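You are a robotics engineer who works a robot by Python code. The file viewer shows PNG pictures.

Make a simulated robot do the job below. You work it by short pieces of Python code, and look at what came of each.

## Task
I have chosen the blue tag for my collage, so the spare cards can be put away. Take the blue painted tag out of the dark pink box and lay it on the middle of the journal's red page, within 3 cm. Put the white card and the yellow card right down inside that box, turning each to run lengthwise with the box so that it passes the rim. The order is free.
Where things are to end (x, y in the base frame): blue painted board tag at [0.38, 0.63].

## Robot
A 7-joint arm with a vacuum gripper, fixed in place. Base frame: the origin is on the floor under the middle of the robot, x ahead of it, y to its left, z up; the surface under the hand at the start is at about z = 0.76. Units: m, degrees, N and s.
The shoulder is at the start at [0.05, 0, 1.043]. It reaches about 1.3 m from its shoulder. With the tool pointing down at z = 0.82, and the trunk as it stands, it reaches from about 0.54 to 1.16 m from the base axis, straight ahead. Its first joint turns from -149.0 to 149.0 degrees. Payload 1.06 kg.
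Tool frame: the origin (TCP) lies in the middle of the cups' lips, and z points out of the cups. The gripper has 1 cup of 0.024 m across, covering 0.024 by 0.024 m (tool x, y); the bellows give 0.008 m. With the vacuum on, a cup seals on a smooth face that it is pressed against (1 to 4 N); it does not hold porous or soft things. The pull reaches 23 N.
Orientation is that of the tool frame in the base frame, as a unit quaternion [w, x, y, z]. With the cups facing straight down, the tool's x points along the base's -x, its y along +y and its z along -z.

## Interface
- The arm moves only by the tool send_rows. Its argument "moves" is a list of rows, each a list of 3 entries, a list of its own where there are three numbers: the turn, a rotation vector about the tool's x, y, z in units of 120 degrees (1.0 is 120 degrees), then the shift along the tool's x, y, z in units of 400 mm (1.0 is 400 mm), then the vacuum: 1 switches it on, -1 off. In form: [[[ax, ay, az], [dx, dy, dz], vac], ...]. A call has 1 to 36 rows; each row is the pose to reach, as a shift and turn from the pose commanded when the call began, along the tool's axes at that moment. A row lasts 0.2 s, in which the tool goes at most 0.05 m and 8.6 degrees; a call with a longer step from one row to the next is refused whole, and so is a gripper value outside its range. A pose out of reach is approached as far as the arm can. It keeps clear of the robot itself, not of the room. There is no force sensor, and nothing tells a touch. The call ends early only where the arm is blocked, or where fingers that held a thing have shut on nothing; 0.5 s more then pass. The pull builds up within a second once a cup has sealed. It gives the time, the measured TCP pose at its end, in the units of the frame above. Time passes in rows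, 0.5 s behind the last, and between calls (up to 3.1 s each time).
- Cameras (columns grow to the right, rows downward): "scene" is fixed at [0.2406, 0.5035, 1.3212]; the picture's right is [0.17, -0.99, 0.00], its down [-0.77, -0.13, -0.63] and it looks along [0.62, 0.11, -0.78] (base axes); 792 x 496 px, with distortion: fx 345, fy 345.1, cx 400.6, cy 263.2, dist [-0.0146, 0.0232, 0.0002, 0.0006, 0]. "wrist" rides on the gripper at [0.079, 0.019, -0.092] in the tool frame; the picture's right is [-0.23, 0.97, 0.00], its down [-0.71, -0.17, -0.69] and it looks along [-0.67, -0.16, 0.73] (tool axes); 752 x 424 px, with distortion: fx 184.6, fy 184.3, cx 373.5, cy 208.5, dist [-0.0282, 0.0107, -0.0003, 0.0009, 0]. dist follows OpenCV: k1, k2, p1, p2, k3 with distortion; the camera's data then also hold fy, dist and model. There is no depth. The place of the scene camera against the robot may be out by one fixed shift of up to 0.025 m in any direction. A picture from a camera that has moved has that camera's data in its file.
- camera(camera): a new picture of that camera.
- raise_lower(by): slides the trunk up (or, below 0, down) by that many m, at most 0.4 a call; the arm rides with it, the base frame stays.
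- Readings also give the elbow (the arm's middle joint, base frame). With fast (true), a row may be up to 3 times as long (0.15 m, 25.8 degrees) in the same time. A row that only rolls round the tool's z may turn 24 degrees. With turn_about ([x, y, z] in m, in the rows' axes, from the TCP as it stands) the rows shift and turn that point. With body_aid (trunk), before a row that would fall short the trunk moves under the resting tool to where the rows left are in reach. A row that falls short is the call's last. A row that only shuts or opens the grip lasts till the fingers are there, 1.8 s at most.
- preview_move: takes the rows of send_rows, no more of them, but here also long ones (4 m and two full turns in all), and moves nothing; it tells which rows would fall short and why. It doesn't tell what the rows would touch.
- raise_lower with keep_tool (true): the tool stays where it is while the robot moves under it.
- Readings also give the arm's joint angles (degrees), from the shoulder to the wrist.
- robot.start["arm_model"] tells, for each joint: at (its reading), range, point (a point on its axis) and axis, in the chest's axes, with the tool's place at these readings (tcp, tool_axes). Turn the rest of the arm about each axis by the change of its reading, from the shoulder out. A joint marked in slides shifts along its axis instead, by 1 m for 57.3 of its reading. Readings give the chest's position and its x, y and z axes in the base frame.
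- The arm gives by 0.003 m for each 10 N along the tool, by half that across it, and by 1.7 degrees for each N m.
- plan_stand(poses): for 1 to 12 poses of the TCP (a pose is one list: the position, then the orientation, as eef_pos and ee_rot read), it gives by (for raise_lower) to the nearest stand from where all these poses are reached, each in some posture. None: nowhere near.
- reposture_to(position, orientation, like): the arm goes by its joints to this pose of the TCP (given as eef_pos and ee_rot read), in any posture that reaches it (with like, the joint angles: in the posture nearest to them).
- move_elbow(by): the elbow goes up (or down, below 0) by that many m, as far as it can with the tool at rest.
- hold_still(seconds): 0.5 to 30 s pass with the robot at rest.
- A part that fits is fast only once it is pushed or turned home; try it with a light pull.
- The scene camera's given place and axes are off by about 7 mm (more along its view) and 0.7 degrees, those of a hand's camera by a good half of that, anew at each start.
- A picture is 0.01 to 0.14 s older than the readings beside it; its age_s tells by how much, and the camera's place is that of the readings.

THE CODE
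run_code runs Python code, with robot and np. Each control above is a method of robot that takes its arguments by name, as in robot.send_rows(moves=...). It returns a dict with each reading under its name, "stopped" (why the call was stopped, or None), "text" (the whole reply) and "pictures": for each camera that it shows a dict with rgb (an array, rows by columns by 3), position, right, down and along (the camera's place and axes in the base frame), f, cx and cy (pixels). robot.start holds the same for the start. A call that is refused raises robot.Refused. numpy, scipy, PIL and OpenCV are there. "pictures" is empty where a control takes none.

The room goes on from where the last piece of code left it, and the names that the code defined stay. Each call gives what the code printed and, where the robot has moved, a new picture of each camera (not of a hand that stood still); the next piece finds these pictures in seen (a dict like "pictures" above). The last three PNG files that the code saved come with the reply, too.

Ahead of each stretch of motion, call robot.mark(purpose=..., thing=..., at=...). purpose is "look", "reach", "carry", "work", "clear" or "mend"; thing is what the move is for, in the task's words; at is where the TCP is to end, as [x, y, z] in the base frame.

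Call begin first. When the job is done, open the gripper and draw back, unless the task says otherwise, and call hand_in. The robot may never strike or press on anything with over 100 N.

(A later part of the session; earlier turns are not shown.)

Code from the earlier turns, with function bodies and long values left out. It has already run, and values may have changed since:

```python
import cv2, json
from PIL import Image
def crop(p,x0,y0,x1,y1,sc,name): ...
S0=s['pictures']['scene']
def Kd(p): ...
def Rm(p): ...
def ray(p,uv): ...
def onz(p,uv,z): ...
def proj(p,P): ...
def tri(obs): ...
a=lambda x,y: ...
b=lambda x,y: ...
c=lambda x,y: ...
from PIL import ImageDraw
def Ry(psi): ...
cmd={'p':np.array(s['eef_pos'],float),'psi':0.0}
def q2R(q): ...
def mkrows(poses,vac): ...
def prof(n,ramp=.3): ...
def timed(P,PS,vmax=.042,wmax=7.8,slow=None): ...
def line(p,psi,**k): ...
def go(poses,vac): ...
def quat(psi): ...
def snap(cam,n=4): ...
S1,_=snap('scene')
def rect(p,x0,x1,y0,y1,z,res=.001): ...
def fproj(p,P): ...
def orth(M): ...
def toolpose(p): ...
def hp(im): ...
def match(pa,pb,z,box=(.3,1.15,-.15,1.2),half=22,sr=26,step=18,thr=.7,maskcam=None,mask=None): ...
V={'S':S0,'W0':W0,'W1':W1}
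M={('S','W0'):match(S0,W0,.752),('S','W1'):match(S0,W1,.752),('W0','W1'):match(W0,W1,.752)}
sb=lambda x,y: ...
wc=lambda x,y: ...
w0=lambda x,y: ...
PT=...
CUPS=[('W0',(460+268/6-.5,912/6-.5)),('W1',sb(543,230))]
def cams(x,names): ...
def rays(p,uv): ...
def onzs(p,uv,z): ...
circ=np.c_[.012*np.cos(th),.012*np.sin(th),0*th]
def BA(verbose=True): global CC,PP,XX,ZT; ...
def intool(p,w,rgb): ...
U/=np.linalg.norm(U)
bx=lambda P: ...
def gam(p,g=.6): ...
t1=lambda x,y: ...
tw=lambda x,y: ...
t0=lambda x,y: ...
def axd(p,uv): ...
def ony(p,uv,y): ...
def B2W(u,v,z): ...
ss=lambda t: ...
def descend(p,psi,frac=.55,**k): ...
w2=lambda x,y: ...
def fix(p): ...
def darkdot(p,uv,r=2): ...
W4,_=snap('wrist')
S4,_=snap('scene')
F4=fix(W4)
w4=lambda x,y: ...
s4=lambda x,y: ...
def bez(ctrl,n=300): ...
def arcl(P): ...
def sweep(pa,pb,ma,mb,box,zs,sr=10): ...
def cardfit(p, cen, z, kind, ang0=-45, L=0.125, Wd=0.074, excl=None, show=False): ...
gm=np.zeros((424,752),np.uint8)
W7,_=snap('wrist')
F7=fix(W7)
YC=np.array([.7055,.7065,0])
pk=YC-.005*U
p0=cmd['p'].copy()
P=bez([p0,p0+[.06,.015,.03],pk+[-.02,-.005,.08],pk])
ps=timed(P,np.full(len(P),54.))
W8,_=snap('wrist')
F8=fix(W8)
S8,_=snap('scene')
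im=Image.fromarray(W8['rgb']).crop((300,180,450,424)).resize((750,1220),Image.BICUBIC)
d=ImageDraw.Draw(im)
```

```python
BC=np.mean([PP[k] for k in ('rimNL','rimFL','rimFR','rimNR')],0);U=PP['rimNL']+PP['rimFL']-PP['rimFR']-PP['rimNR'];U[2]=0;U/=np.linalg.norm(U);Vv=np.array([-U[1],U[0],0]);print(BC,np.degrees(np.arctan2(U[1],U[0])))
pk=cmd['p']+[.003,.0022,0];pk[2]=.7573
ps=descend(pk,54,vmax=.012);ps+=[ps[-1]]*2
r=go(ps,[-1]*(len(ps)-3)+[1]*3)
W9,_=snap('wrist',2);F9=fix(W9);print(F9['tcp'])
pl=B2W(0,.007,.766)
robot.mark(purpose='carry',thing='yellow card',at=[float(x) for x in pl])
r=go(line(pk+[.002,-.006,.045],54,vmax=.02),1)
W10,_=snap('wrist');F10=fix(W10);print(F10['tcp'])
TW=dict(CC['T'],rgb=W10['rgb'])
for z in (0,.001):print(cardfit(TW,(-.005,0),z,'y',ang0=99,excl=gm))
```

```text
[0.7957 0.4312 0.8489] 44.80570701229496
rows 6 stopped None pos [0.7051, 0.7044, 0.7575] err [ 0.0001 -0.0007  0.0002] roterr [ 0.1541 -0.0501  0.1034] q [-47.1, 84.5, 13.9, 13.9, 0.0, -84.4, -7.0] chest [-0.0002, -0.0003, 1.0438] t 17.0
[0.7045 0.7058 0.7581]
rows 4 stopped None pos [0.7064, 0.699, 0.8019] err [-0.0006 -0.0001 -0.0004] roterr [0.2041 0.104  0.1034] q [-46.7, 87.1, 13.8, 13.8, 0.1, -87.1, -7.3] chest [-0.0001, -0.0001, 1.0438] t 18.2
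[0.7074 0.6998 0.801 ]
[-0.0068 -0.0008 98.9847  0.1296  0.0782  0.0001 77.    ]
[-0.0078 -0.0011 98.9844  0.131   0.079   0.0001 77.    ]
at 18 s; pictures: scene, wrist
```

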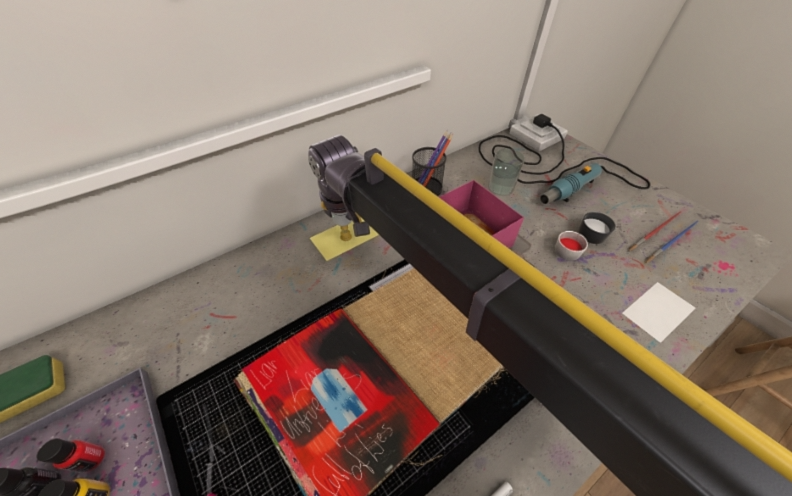

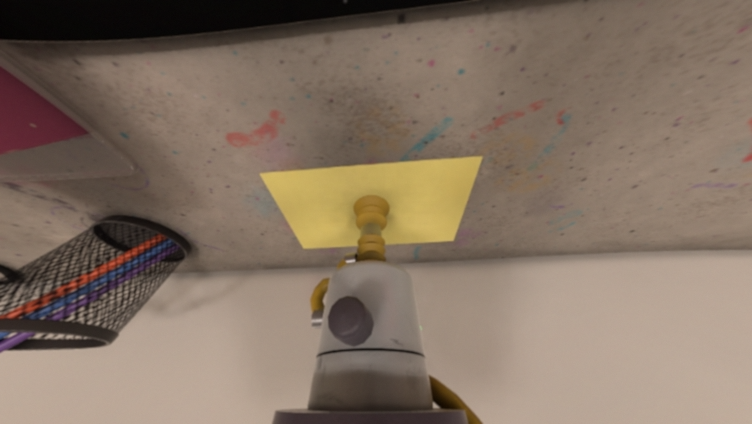

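```python
p0=cmd['p'].copy();p1=B2W(0,.007,.868)
P=bez([p0,p0+[.003,-.02,.11],p1+[-.02,.06,.045],p1]);a_=arcl(P)
ps=timed(P,54+(-36.1-54)*a_)
for p,psi in ps:print(p,round(psi),end=' | ')
print(robot.preview_move(moves=mkrows(ps,1))['text'])
r=go(ps,1)
W11,_=snap('wrist');S11,_=snap('scene');F11=fix(W11);print(F11['tcp'])
cf=cardfit(F11,BC,F11['tcp'][2]+.002,'y',ang0=45,excl=gm);print(cf,bx(np.r_[cf[:2],0]))
def over(p,pts,x0,y0,x1,y1,sc,name,g=.7):
    im=Image.fromarray(gam(p,g)).crop((x0,y0,x1,y1)).resize((int((x1-x0)*sc),int((y1-y0)*sc)),Image.BICUBIC);d=ImageDraw.Draw(im)
    for x,y in (fproj(p,np.array(pts))+.5-[x0,y0])*sc:d.ellipse([x-2,y-2,x+2,y+2],fill='lime')
    im.save(name)
RIM=[PP[k] for k in ('rimNL','rimFL','rimFR','rimNR')]
over(F11,RIM,200,40,550,330,3.5,'a.png');over(dict(CC['S'],rgb=S11['rgb']),RIM+[F11['tcp']],410,130,560,280,7,'b.png')
```

```text
[0.7072 0.6981 0.8074] 53 | [0.7087 0.6917 0.8259] 47 | [0.7128 0.6771 0.8482] 39 | [0.7188 0.6572 0.8659] 32 | [0.726  0.6342 0.8787] 24 | [0.7338 0.6096 0.8876] 17 | [0.742  0.5841 0.8931] 9 | [0.7504 0.5582 0.8957] 1 | [0.7589 0.5322 0.8957] -6 | [0.7674 0.5064 0.8933] -14 | [0.7759 0.4809 0.8881] -22 | [0.7839 0.4566 0.8796] -29 | [0.7894 0.4401 0.8708] -35 | [0.7907 0.4361 0.868 ] -36 | every row is in reach
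rows 14 stopped None pos [0.7909, 0.4346, 0.8666] err [ 0.0002 -0.0015 -0.0014] roterr [-0.3625 -0.0024  0.2089] q [-30.4, 91.1, 10.9, 10.9, -0.2, -91.3, 66.4] chest [0.0, -0.0001, 1.0438] t 21.5
[0.7909 0.4359 0.8673]
[ 0.794   0.4333 45.001   0.1259  0.0761  0.0001 77.    ] [0.0003 0.0027 0.    ]
at 22 s; pictures: scene, wrist, a.png, b.png
```

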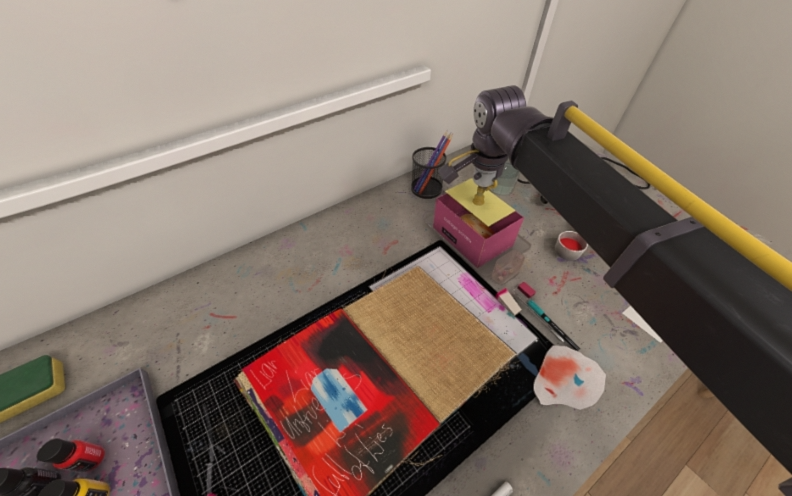

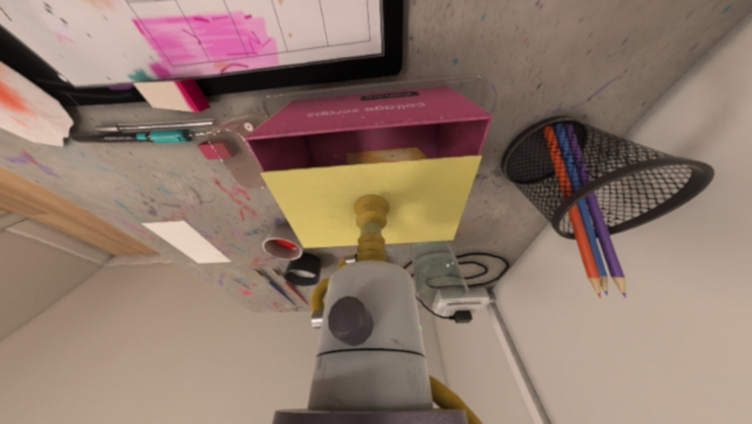

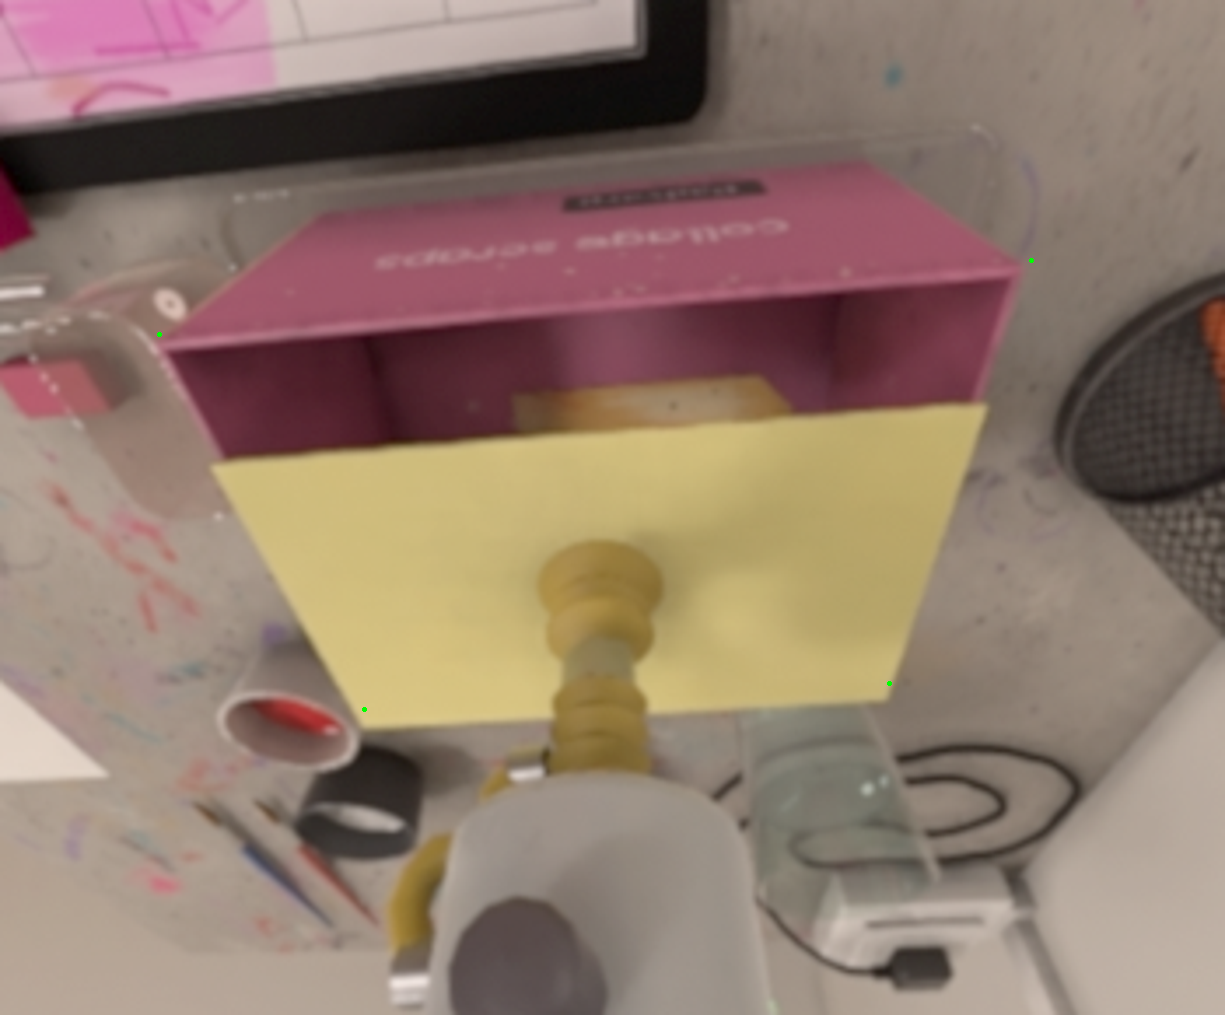

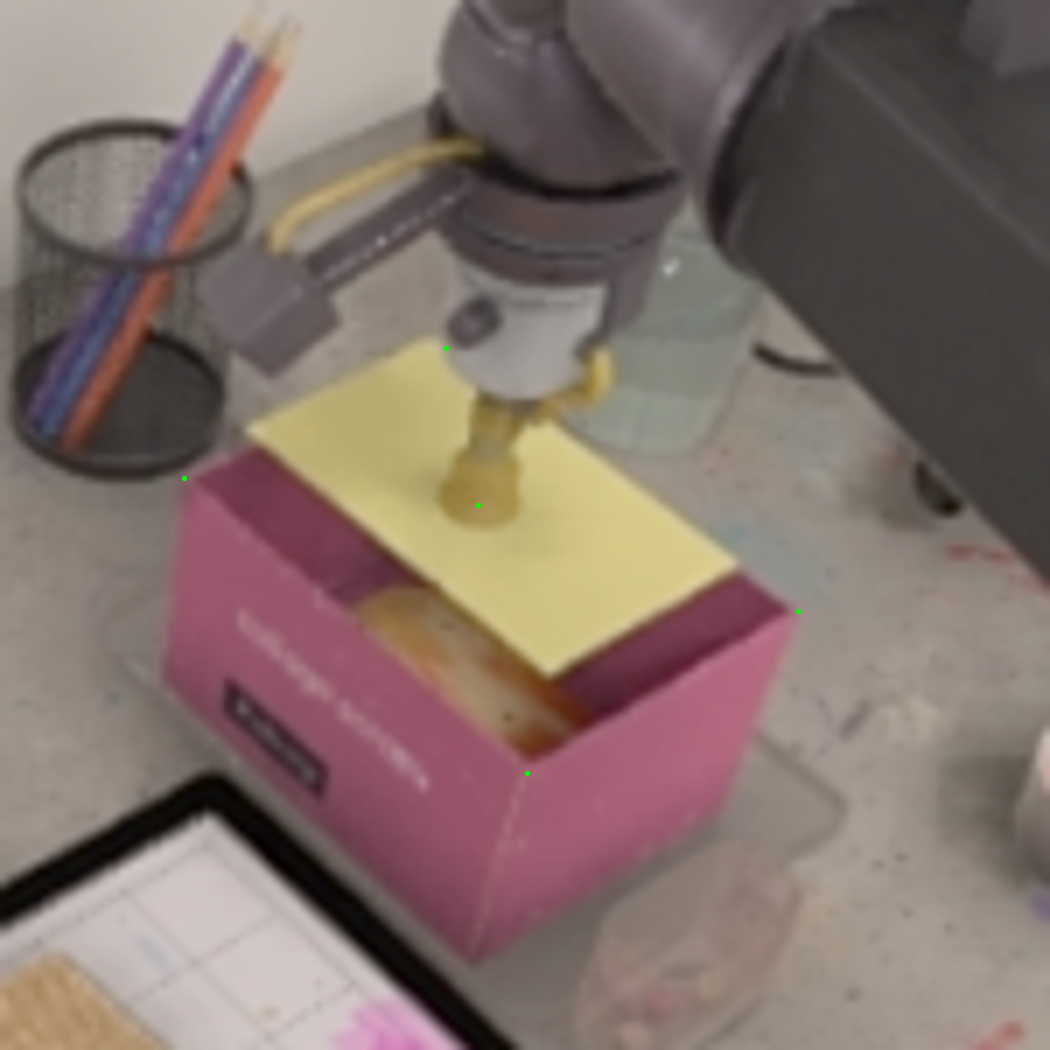

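```python
w11=lambda x,y:(200+x/3.5-.5,40+y/3.5-.5)
V['W11']=W11
M['S','W11']=match(CC['S'],F11,ZT,sr=8,thr=.8)
PT['dot3']['W11']=darkdot(W11,w11(673,405),1);PT['rimNR']['W11']=w11(158,344);PT['rimNL']['W11']=w11(1022,268);PT['botNR']['W11']=w11(320,213)
PT['orc']={'W1':wc(626,378),'W4':w4(451,444),'W11':w11(513,395)}
CUPS.append(('W8',(305+478/12-.5,205+484/12-.5)))
BA(False)
BC=np.mean([PP[k] for k in ('rimNL','rimFL','rimFR','rimNR')],0);print(BC,bx(CC['W11']['tcp']))
cf=cardfit(CC['W11'],BC,CC['W11']['tcp'][2]+.002,'y',ang0=45,excl=gm);print(cf,bx(np.r_[cf[:2],0]))
T11=intool(CC['S'],CC['W11'],S11['rgb']);T1=intool(CC['S'],CC['W1'],S1['rgb']);T0=intool(CC['S'],CC['W0'],S0['rgb'])
print('cam corner',tri([(T0,t0(300,750)),(T11,s4(270,376))]))
for y in(-.008,-.012):print('block',ony(T11,s4(640,318),y))
```

```text
scene [-0.0071  0.0055  0.017 ] [-0.4384  0.2196 -0.7261] wrist [ 0.0047  0.0027 -0.0024] [-0.2525 -0.0649  0.265 ] table 0.7605451402747018 0.0007147917891857905
rimNL [0.8095 0.5218 0.8491] [0.0007 0.0005 0.001 ]
rimFL [0.8866 0.4444 0.8495] [0.0021 0.0008 0.0017]
rimFR [0.7804 0.3396 0.8498] [0.0006 0.0005 0.0008]
rimNR [0.704  0.4165 0.849 ] [0.0005 0.0004 0.0007]
botNR [0.7039 0.4166 0.7612] [0.0005 0.0004 0.001 ]
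botFR [0.7823 0.3379 0.7572] [0.001  0.0007 0.0025]
dot1 [0.81   0.4073 0.7638] [0.0012 0.0005 0.0016]
dot2 [0.8491 0.4283 0.7643] [0.0015 0.0007 0.0016]
burlap [0.6775 0.5412 0.7768] [0.0005 0.0007 0.0009]
grid [0.6878 0.4992 0.7668] [0.0005 0.0007 0.0011]
dot3 [0.8188 0.439  0.7644] [0.0008 0.0005 0.0011]
grid2 [0.664  0.4756 0.766 ] [0.0007 0.0011 0.0017]
orc [0.7752 0.4083 0.7647] [0.0006 0.0005 0.0014]
[0.7951 0.4306 0.8494] [0.001  0.0073 0.8679]
[ 0.7936  0.4339 45.0439  0.1265  0.0764  0.0001 77.    ] [0.0012 0.0035 0.    ]
cam corner (array([ 0.0912,  0.014 , -0.0887]), [np.float64(8.484466178158169e-05), np.float64(8.48446617815447e-05)])
block [-0.0551 -0.008  -0.0411]
block [-0.0467 -0.012  -0.0476]
at 22 s; pictures: none, as the robot has not moved
```

```python
pl=cmd['p']-.001*U;pl[2]=.7635
robot.mark(purpose='carry',thing='yellow card',at=[float(x) for x in pl])
r=go(descend(pl,cmd['psi'],frac=.2,slow=lambda x:.008+min(.014,(x[2]-.7635)*.5)),1)
W12,_=snap('wrist');S12,_=snap('scene');F12=fix(W12);print(F12['tcp'])
RIM=[PP[k] for k in ('rimNL','rimFL','rimFR','rimNR')]
over(dict(CC['S'],rgb=S12['rgb']),RIM,410,130,560,280,7,'b.png')
```

```text
rows 8 stopped None pos [0.7916, 0.4347, 0.7633] err [ 0.0016 -0.0007 -0.0002] roterr [-0.3625 -0.0024  0.2089] q [-30.4, 84.2, 11.0, 11.0, -0.2, -84.3, 66.3] chest [-0.0001, -0.0002, 1.0438] t 23.3
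[0.7914 0.4352 0.7631]
at 23 s; pictures: scene, wrist, b.png
```

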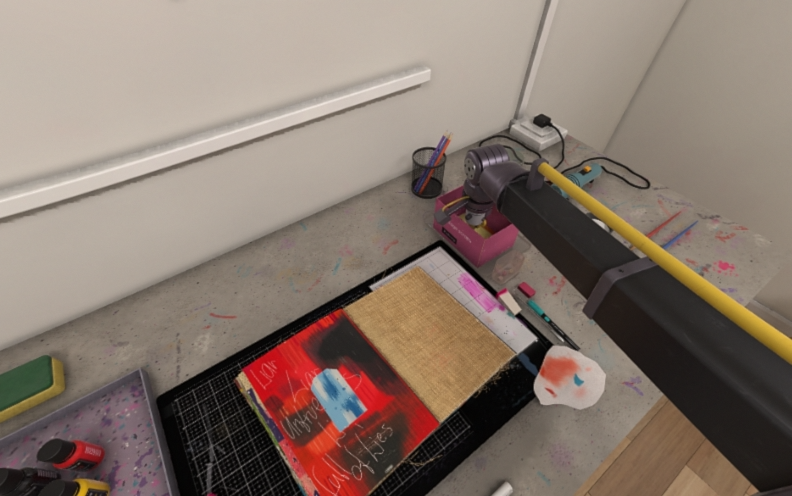

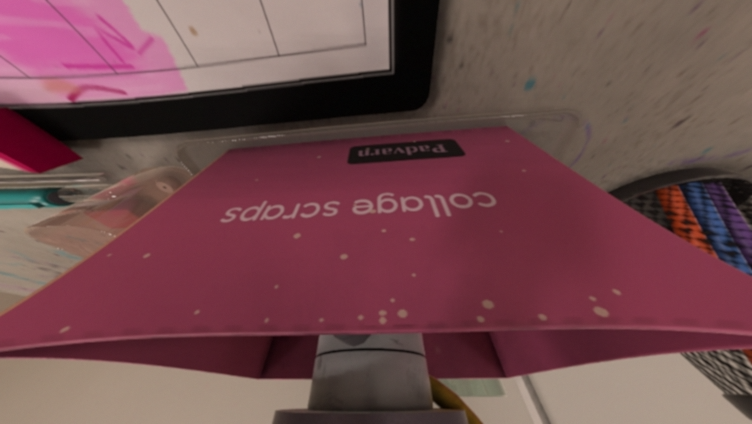

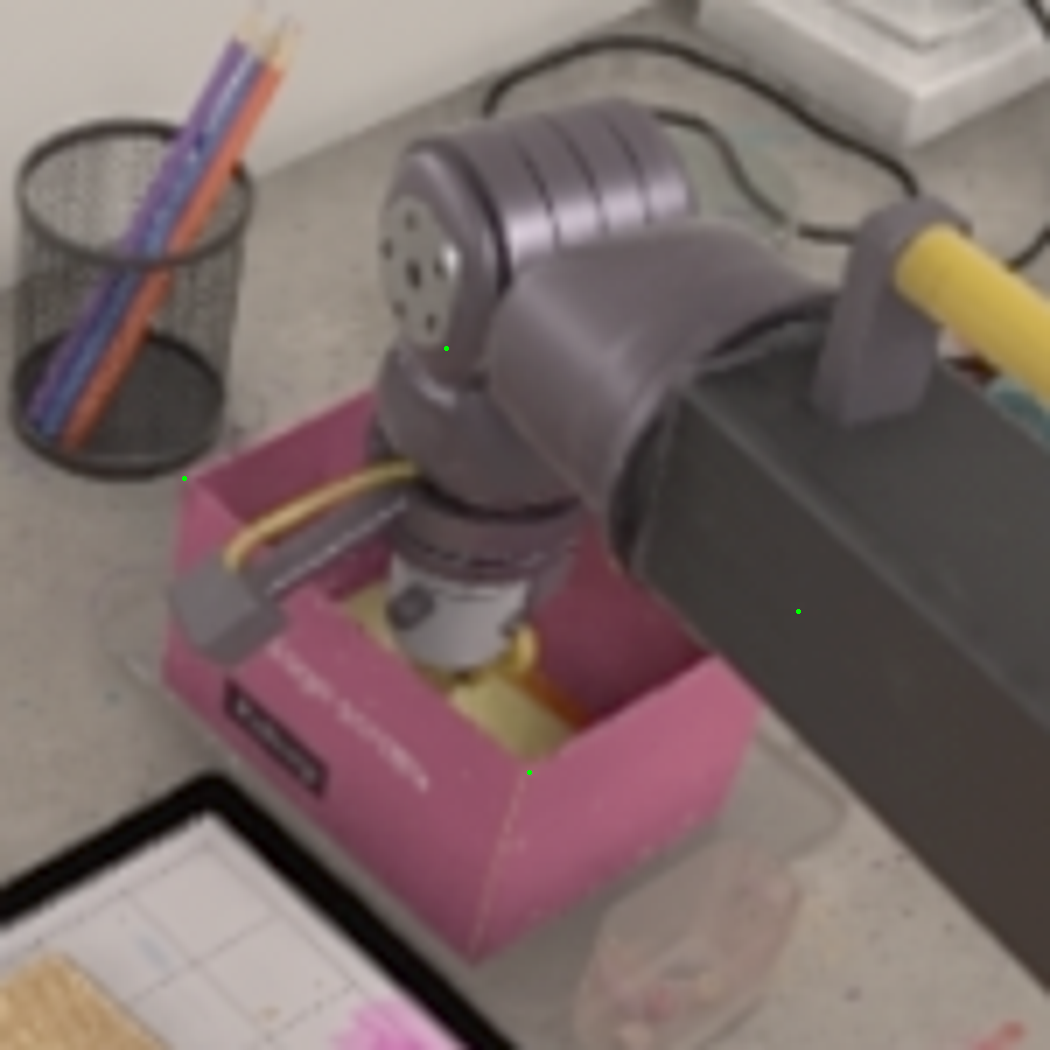

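```python
p0=cmd['p'].copy();up=p0.copy();up[2]=.868
robot.mark(purpose='clear',thing='yellow card',at=[float(x) for x in up])
r=go([(p0,cmd['psi'])]*3+line(up,cmd['psi'],slow=lambda x:.012+min(.025,(x[2]-.7635)*.8)),-1)
W13,_=snap('wrist');S13,_=snap('scene');F13=fix(W13);print(F13['tcp'])
over(F13,RIM,200,40,550,330,3.5,'a.png')
cf=cardfit(F13,BC+.003*Vv,.765,'y',ang0=45,excl=gm);print(cf,bx(np.r_[cf[:2],0]))
WC=cardfit(CC['S'],onz(CC['S'],c(1318,621),.761),.761,'w');print(WC,cardfit(F13,WC,.761,'w'))
```

```text
rows 9 stopped None pos [0.7918, 0.4337, 0.8668] err [ 0.0018 -0.0017 -0.0012] roterr [ 0.327  -0.1066  0.2089] q [-30.3, 91.1, 10.9, 10.9, 0.2, -91.0, 66.2] chest [0.0, -0.0001, 1.0438] t 26.0
[0.7911 0.4351 0.8687]
[ 0.1115  1.1013 45.586   0.128   1.9922  0.0001 48.    ] [-0.0124  0.9577  0.    ]
[  0.6574   0.0657 -45.0462   0.1273   0.0763   0.0001  84.    ] [  0.6572   0.064  -45.2275   0.1278   0.0763   0.0001  84.    ]
at 26 s; pictures: scene, wrist, a.png
```

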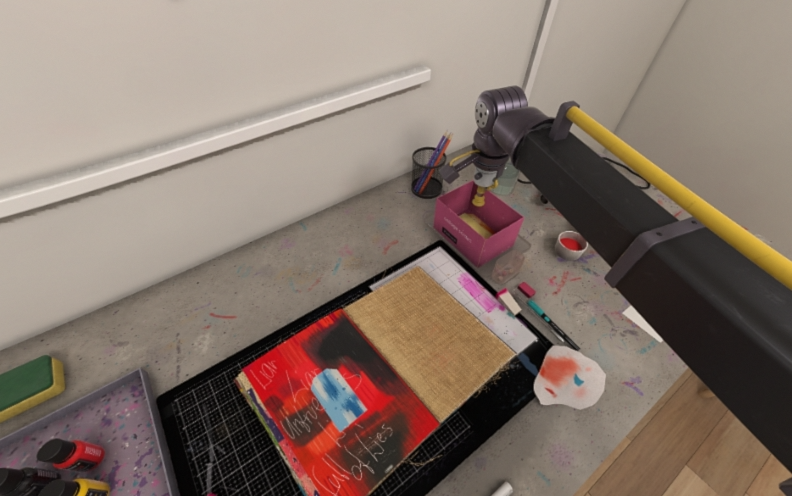

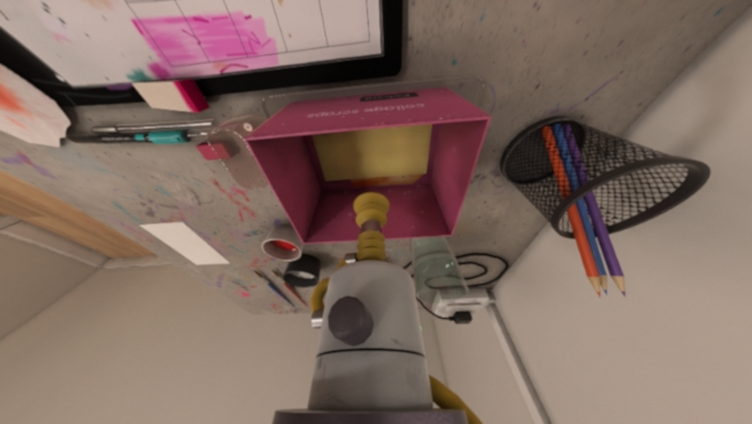

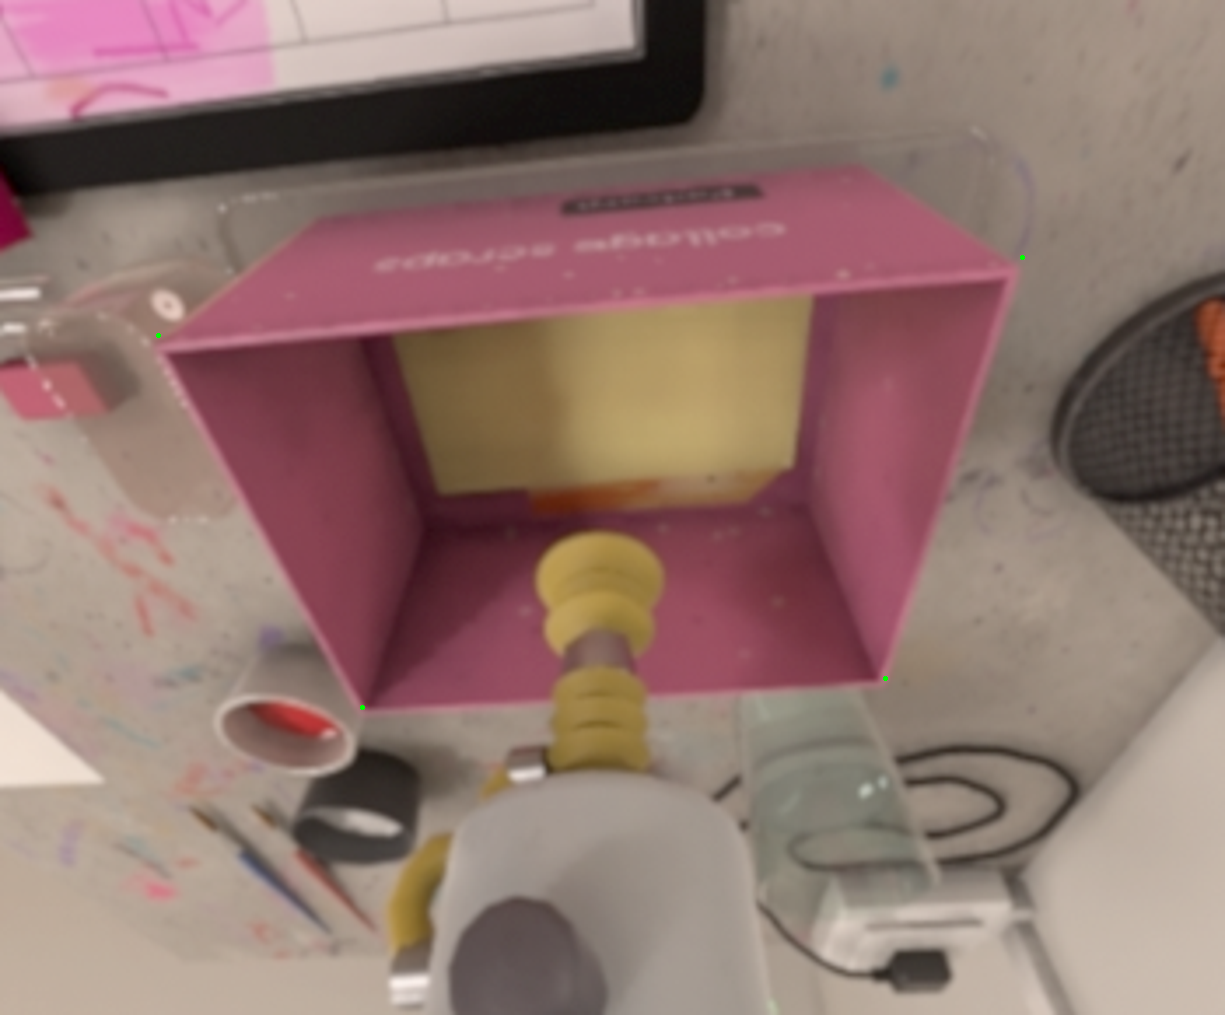

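```python
pk=np.array([.6573,.0652,.785])+.006*Vv
robot.mark(purpose='reach',thing='white card',at=[float(pk[0]),float(pk[1]),.758])
p0=cmd['p'].copy();P=bez([p0,p0+[-.025,-.07,.035],pk+[.008,.022,.09],pk])
ps=timed(P,np.full(len(P),cmd['psi']));print(robot.preview_move(moves=mkrows(ps,-1))['text'])
r=go(ps,-1)
W14,_=snap('wrist');F14=fix(W14);print(F14['tcp'],pk)
for z in (.759,.761,.763):print(z,cardfit(F14,WC,z,'w',excl=gm))
```

```text
every row is in reach
rows 13 stopped None pos [0.6544, 0.0682, 0.7829] err [ 0.0013 -0.0013 -0.0021] roterr [ 0.327  -0.1066  0.2089] q [-6.4, 83.6, 3.8, 3.8, 0.3, -83.6, 42.2] chest [0.0001, -0.0002, 1.0438] t 28.9
[0.6538 0.069  0.7833] [0.6531 0.0695 0.785 ]
0.759 [  0.6588   0.0623 -44.979    0.1294   0.0775   0.0001  70.    ]
0.761 [  0.6578   0.0636 -44.9787   0.1272   0.0762   0.0001  70.    ]
0.763 [  0.6568   0.0648 -44.9803   0.125    0.0749   0.0001  70.    ]
at 29 s; pictures: scene, wrist
```

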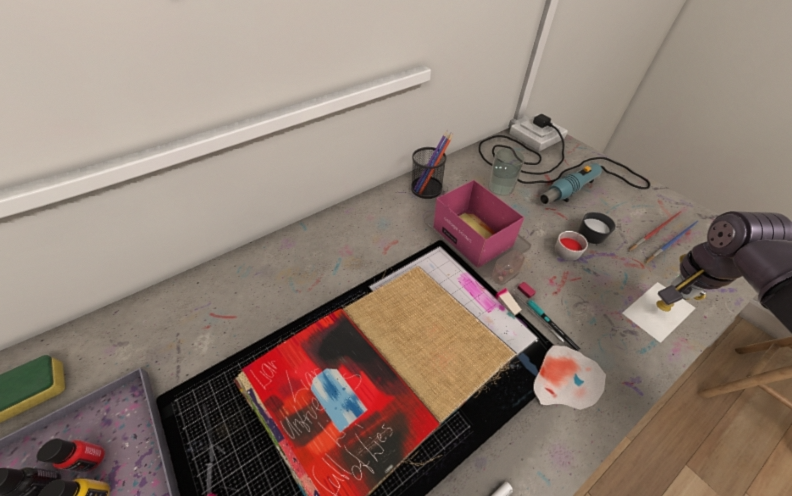

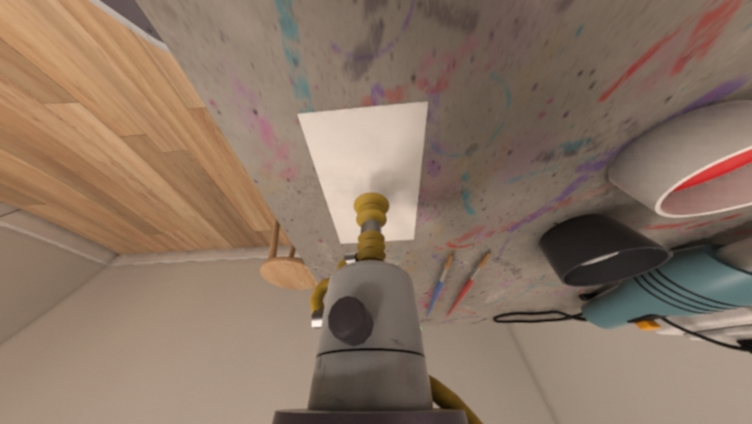

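```python
pk=cmd['p'].copy();pk[2]=.758
ps=line(pk,cmd['psi'],vmax=.012);ps+=[ps[-1]]*2
r=go(ps,[-1]*(len(ps)-3)+[1]*3)
pl=B2W(-.006,0,.764)
robot.mark(purpose='carry',thing='white card',at=[float(x) for x in pl])
r=go(line(pk+[.001,.006,.045],cmd['psi'],vmax=.02),1)
W15,_=snap('wrist');F15=fix(W15);print(F15['tcp'])
TW=dict(CC['T'],rgb=W15['rgb'])
for z in (-.002,-.001):print(cardfit(TW,(-.006,-.001),z,'w',ang0=9,excl=gm))
```

```text
rows 6 stopped None pos [0.6532, 0.0686, 0.7574] err [ 0.0001 -0.0009 -0.0006] roterr [ 0.327  -0.1066  0.2089] q [-6.4, 81.4, 3.8, 3.8, 0.2, -81.3, 42.3] chest [-0.0002, -0.0002, 1.0439] t 30.1
rows 4 stopped None pos [0.6556, 0.0754, 0.8008] err [ 0.0015 -0.0001 -0.0022] roterr [ 0.218  -0.071   0.2089] q [-6.9, 85.4, 3.8, 3.8, 0.2, -85.4, 42.8] chest [0.0, -0.0001, 1.0438] t 31.3
[0.6547 0.0756 0.8018]
[-0.0064 -0.0022  9.0619  0.1276  0.0761  0.0001 64.    ]
[-0.0074 -0.0024  9.0627  0.1289  0.0769  0.0001 64.    ]
at 31 s; pictures: scene, wrist
```

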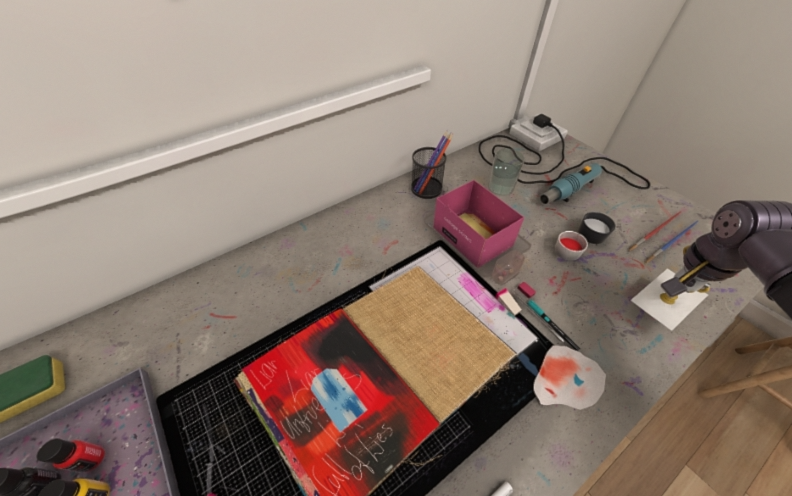

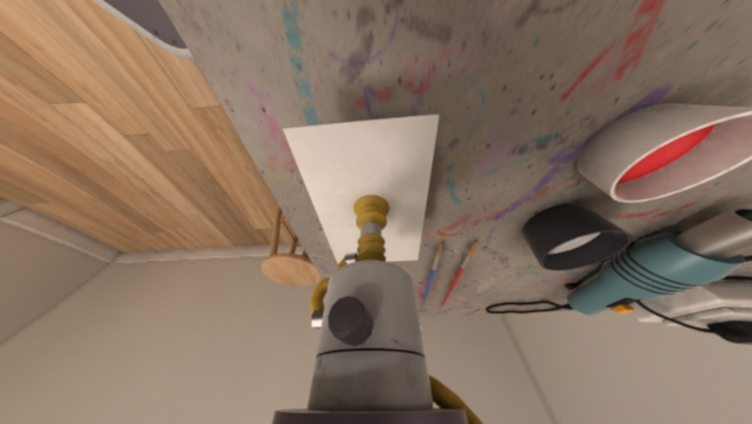

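```python
off=Ry(54).apply([-.0063,-.0022,0])
p0=cmd['p'].copy();p1=B2W(0,0,.868)-off
P=bez([p0,p0+[.003,.02,.11],p1+[-.025,-.07,.05],p1]);a_=arcl(P)
ps=timed(P,cmd['psi']+(54-cmd['psi'])*a_)
for p,psi in ps:print(p,round(psi),end=' | ')
print(robot.preview_move(moves=mkrows(ps,1))['text'])
r=go(ps,1)
W16,_=snap('wrist');S16,_=snap('scene');F16=fix(W16);print(F16['tcp'])
cf=cardfit(F16,BC,F16['tcp'][2]+.002,'w',ang0=45,excl=gm);print(cf,bx(np.r_[cf[:2],0]))
over(F16,RIM,200,40,550,330,3.5,'a.png');over(dict(CC['S'],rgb=S16['rgb']),RIM+[F16['tcp']],410,130,560,280,7,'b.png')
```

```text
[0.6544 0.077  0.8096] -35 | [0.6578 0.0878 0.8322] -29 | [0.6665 0.1118 0.856 ] -22 | [0.6777 0.141  0.8725] -14 | [0.6899 0.1723 0.8838] -6 | [0.7026 0.2045 0.8913] 1 | [0.7155 0.2371 0.896 ] 9 | [0.7286 0.27   0.8982] 17 | [0.7416 0.3029 0.8981] 24 | [0.7546 0.3358 0.8956] 32 | [0.7675 0.3684 0.8904] 40 | [0.7797 0.3999 0.8815] 47 | [0.7878 0.4215 0.8714] 53 | [0.7897 0.4268 0.868 ] 54 | every row is in reach
rows 14 stopped None pos [0.7896, 0.4255, 0.867] err [-0.0001 -0.0013 -0.001 ] roterr [-0.0501 -0.1541  0.1034] q [-30.0, 91.1, 10.7, 10.7, -0.1, -90.9, -24.0] chest [0.0, -0.0001, 1.0438] t 34.5
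[0.7888 0.4254 0.867 ]
[ 0.7944  0.4295 44.6649  0.129   0.0759  0.0001 63.    ] [-0.0013 -0.0003  0.    ]
at 35 s; pictures: scene, wrist, a.png, b.png
```

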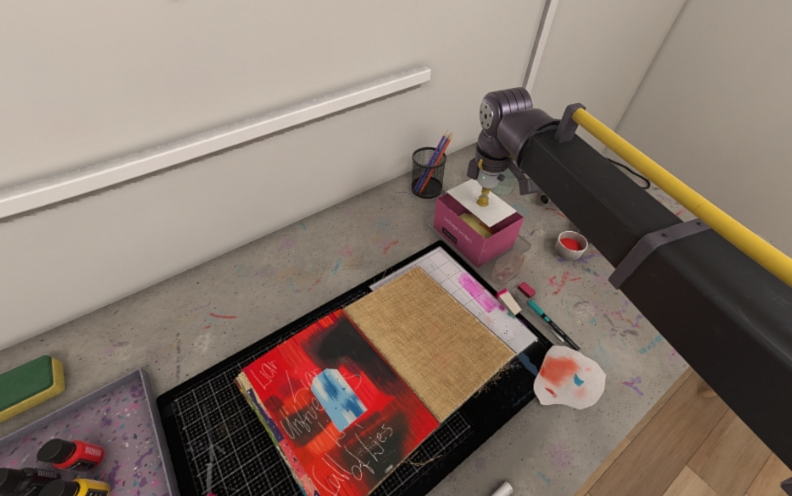

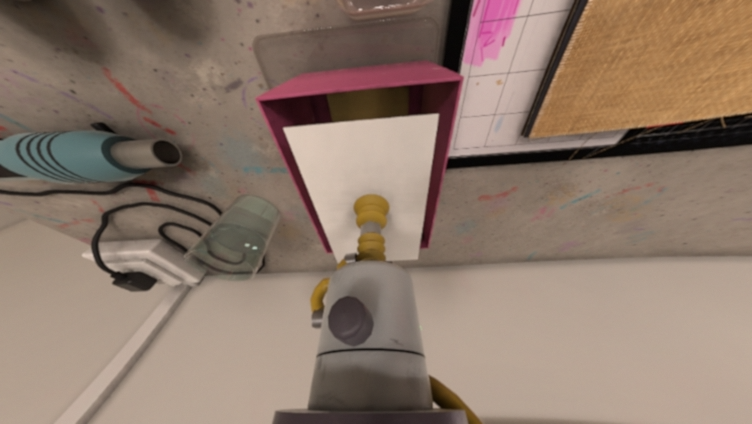

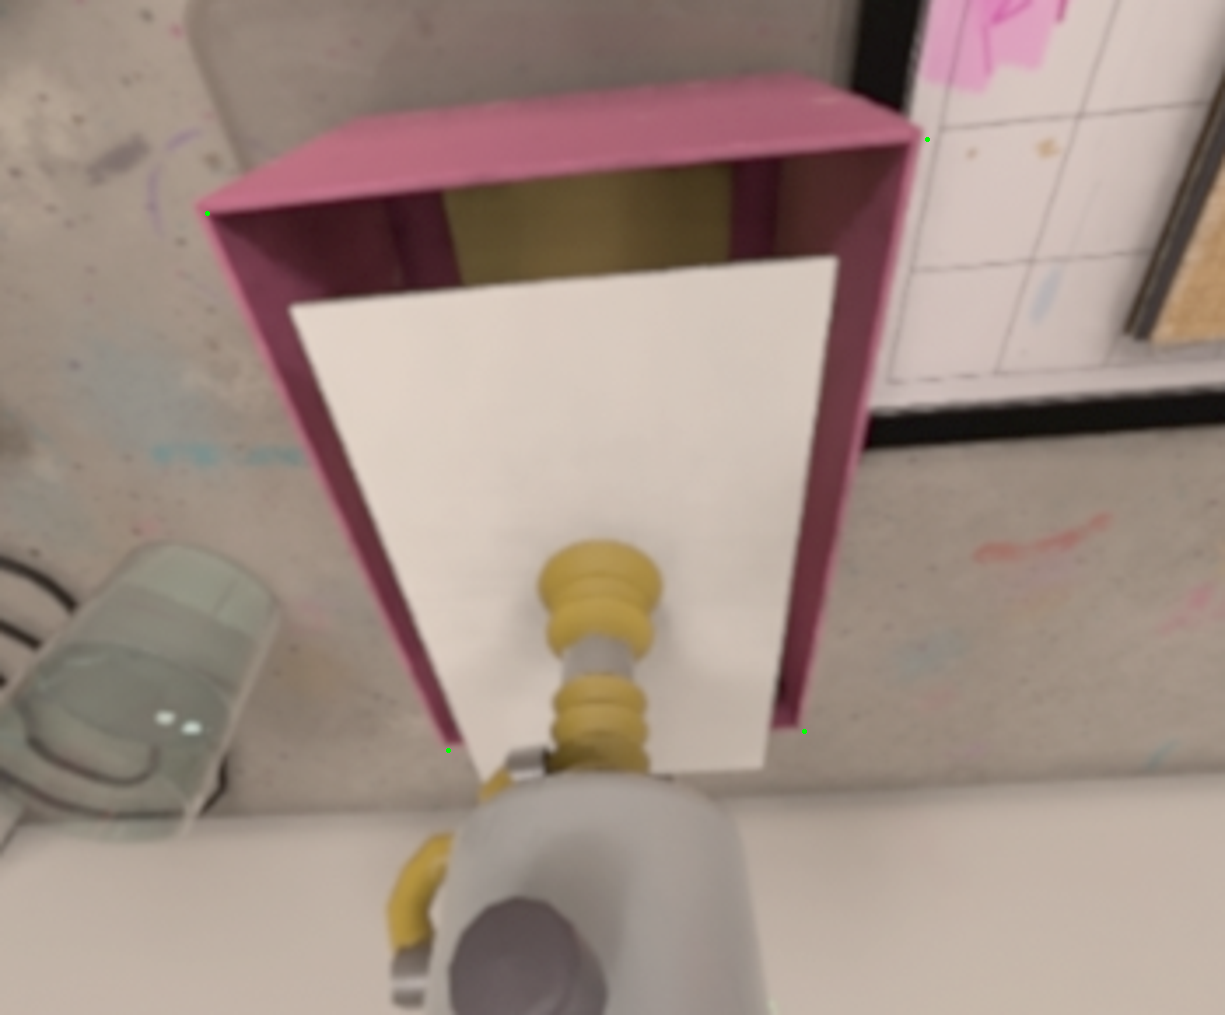

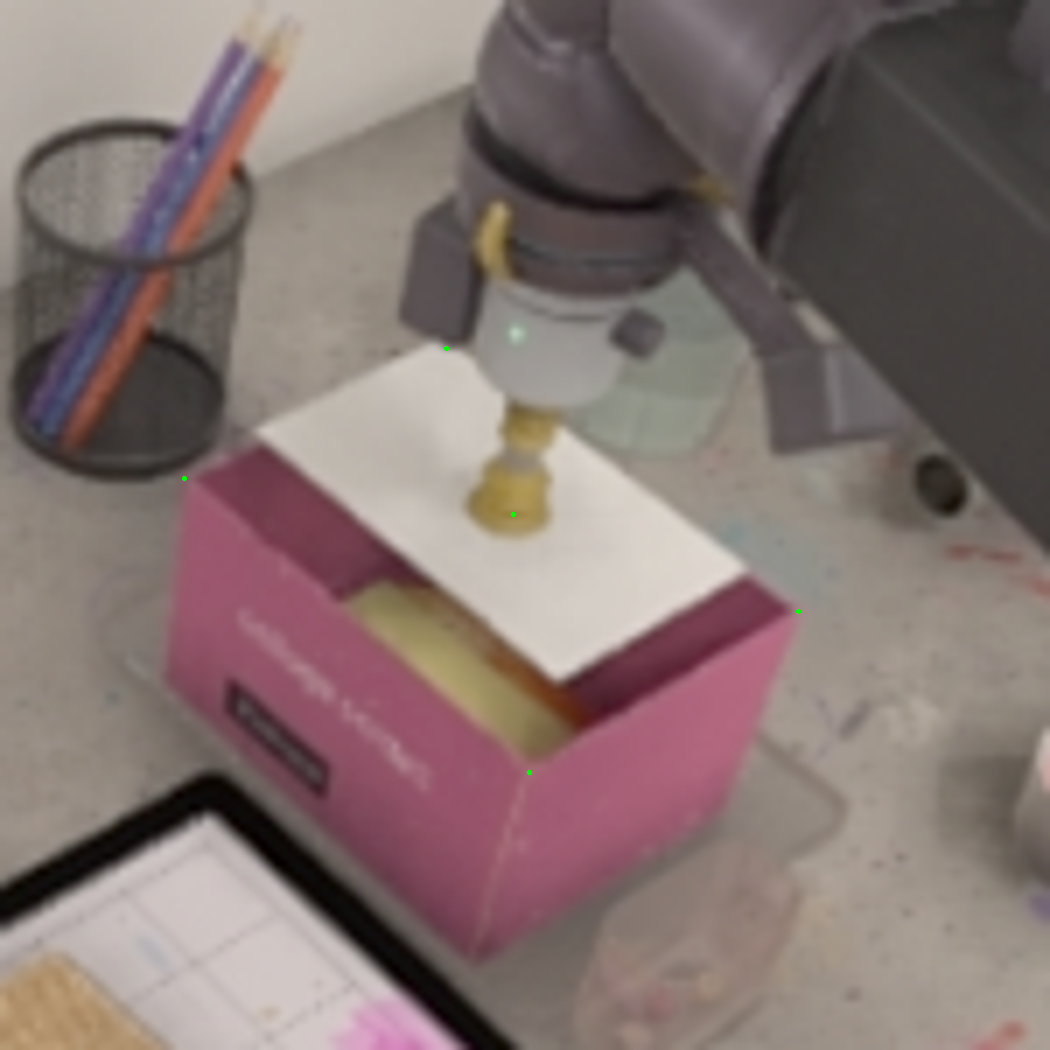

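```python
pl=cmd['p'].copy();pl[2]=.7642
robot.mark(purpose='carry',thing='white card',at=[float(x) for x in pl])
r=go(line(pl,cmd['psi'],slow=lambda x:.008+min(.014,(x[2]-.7642)*.5)),1)
S17,_=snap('scene')
over(dict(CC['S'],rgb=S17['rgb']),RIM,410,130,560,280,7,'b.png')
```

```text
rows 8 stopped None pos [0.7901, 0.4255, 0.764] err [ 0.0004 -0.0013 -0.0002] roterr [ 0.0019 -0.2563 -0.1008] q [-29.9, 84.2, 10.8, 10.8, -0.1, -84.0, -23.9] chest [-0.0001, -0.0001, 1.0438] t 36.4
at 36 s; pictures: scene, wrist, b.png
```

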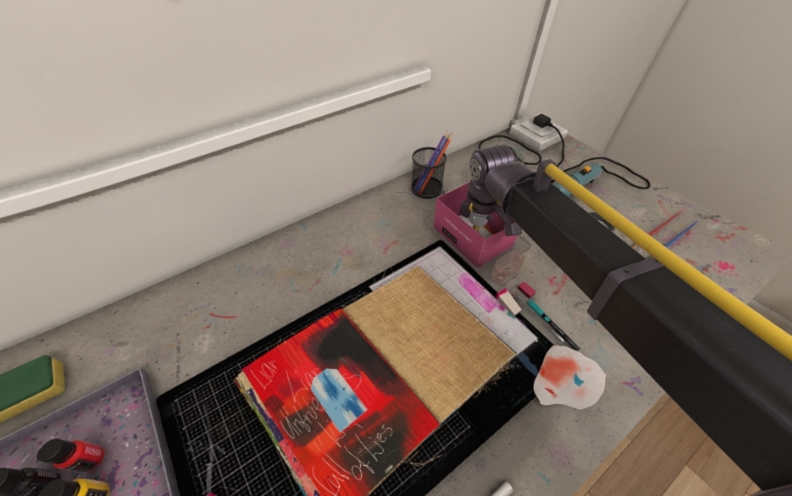

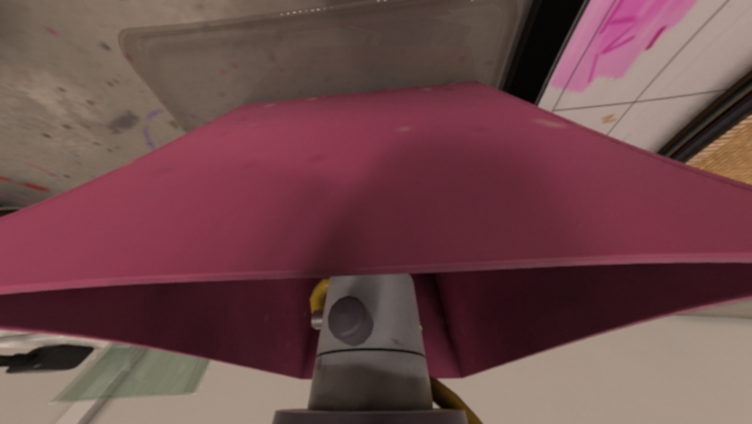

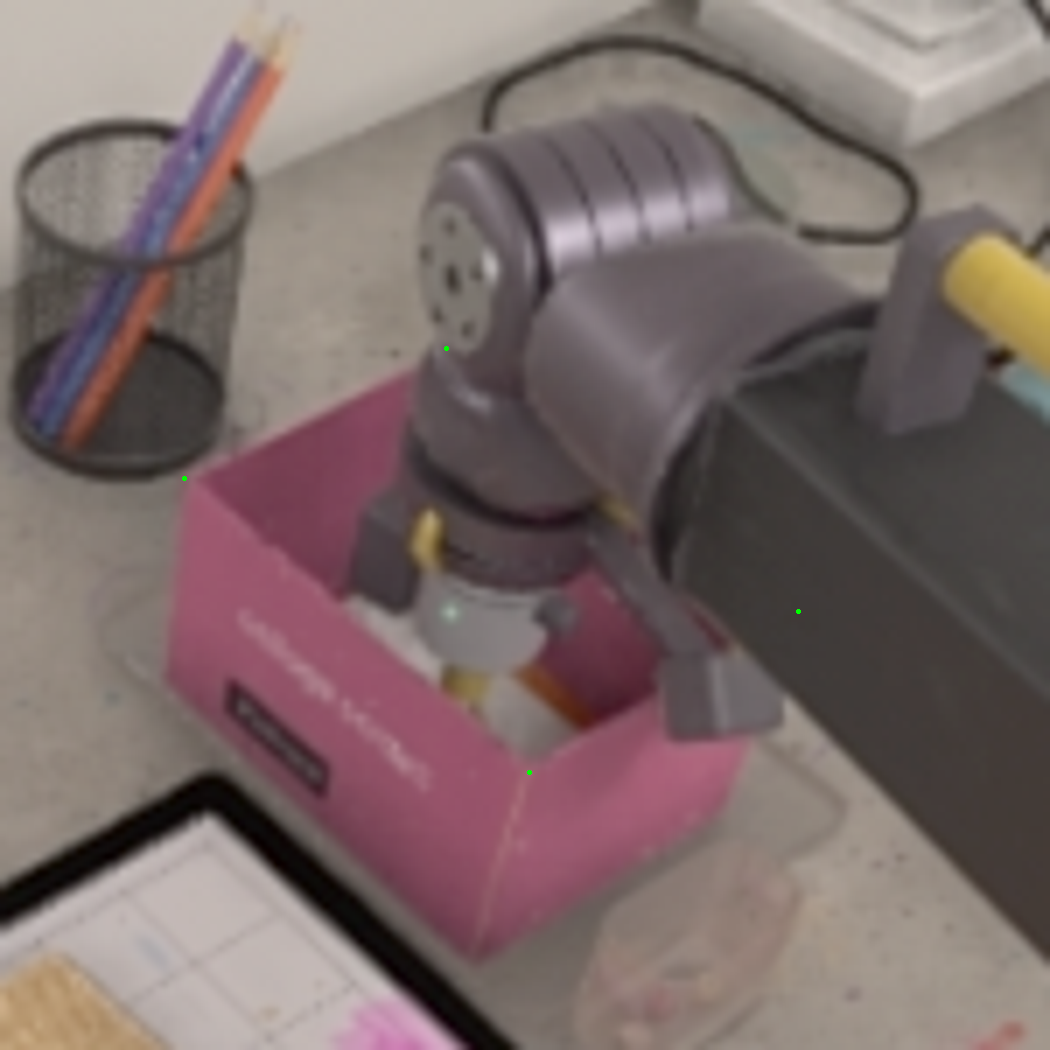

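```python
p0=cmd['p'].copy();up=p0.copy();up[2]=.96
robot.mark(purpose='clear',thing='white card',at=[float(x) for x in up])
r=go([(p0,cmd['psi'])]*3+line(up,cmd['psi'],slow=lambda x:.012+min(.028,(x[2]-.7642)*.8)),-1)
W18,_=snap('wrist');S18,_=snap('scene');F18=fix(W18);SE=dict(CC['S'],rgb=S18['rgb'])
over(F18,RIM,280,20,470,220,5,'a.png')
Image.fromarray(rect(SE,.2,.6,.42,.85,.804,.0005)).save('b.png')
R_=rect(SE,.2,.6,.42,.85,.804).astype(int);mk=((R_[:,:,2]>110)&(R_[:,:,2]>R_[:,:,0]-25)).astype(np.uint8);mk=cv2.morphologyEx(cv2.morphologyEx(mk,cv2.MORPH_CLOSE,np.ones((5,5))),cv2.MORPH_OPEN,np.ones((9,9)))
n,l,st,ce=cv2.connectedComponentsWithStats(mk);k=1+st[1:,4].argmax();print('tag',.2+ce[k,0]*.001,.85-ce[k,1]*.001,st[k,4])
print('white',cardfit(F18,BC,.766,'w',ang0=45,excl=gm))
A=S0['rgb'].astype(float);B=S18['rgb'].astype(float);B*=np.median(A/np.maximum(B,1),axis=(0,1))
Image.fromarray(np.clip(np.abs(A-B)*4,0,255).astype(np.uint8)).resize((1584,992)).save('c.png')
g=lambda p:p['rgb'].astype(np.float32).mean(2)
for nm,p in [('S4',S4),('S11',S11),('S12',S12),('S13',S13),('S18',S18)]:
    w=np.array([[1,0,436],[0,1,214]],np.float32);_,w=cv2.findTransformECC(g(S1)[214:246,436:462],g(p),w,cv2.MOTION_TRANSLATION,(3,100,1e-6),None,1);print(nm,w[:,2]-[436,214])
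```

```text
rows 11 stopped None pos [0.7909, 0.4274, 0.959] err [ 0.0012  0.0006 -0.001 ] roterr [-0.054   0.3585 -0.1008] q [-29.9, 97.3, 11.0, 11.0, 0.1, -97.5, -23.9] chest [0.0001, -0.0001, 1.0438] t 39.4
tag 0.5236618206217849 0.8096196600313129 8942
white [ 0.7786  0.414  45.4108  0.1751  0.0775  0.0001 59.    ]
S4 [-0.0245 -0.0007]
S11 [-0.0134  0.0438]
S12 [0.0779 0.1932]
S13 [ 0.156 -0.107]
S18 [ 0.0669 -0.2037]
at 39 s; pictures: scene, wrist, a.png, b.png, c.png
```

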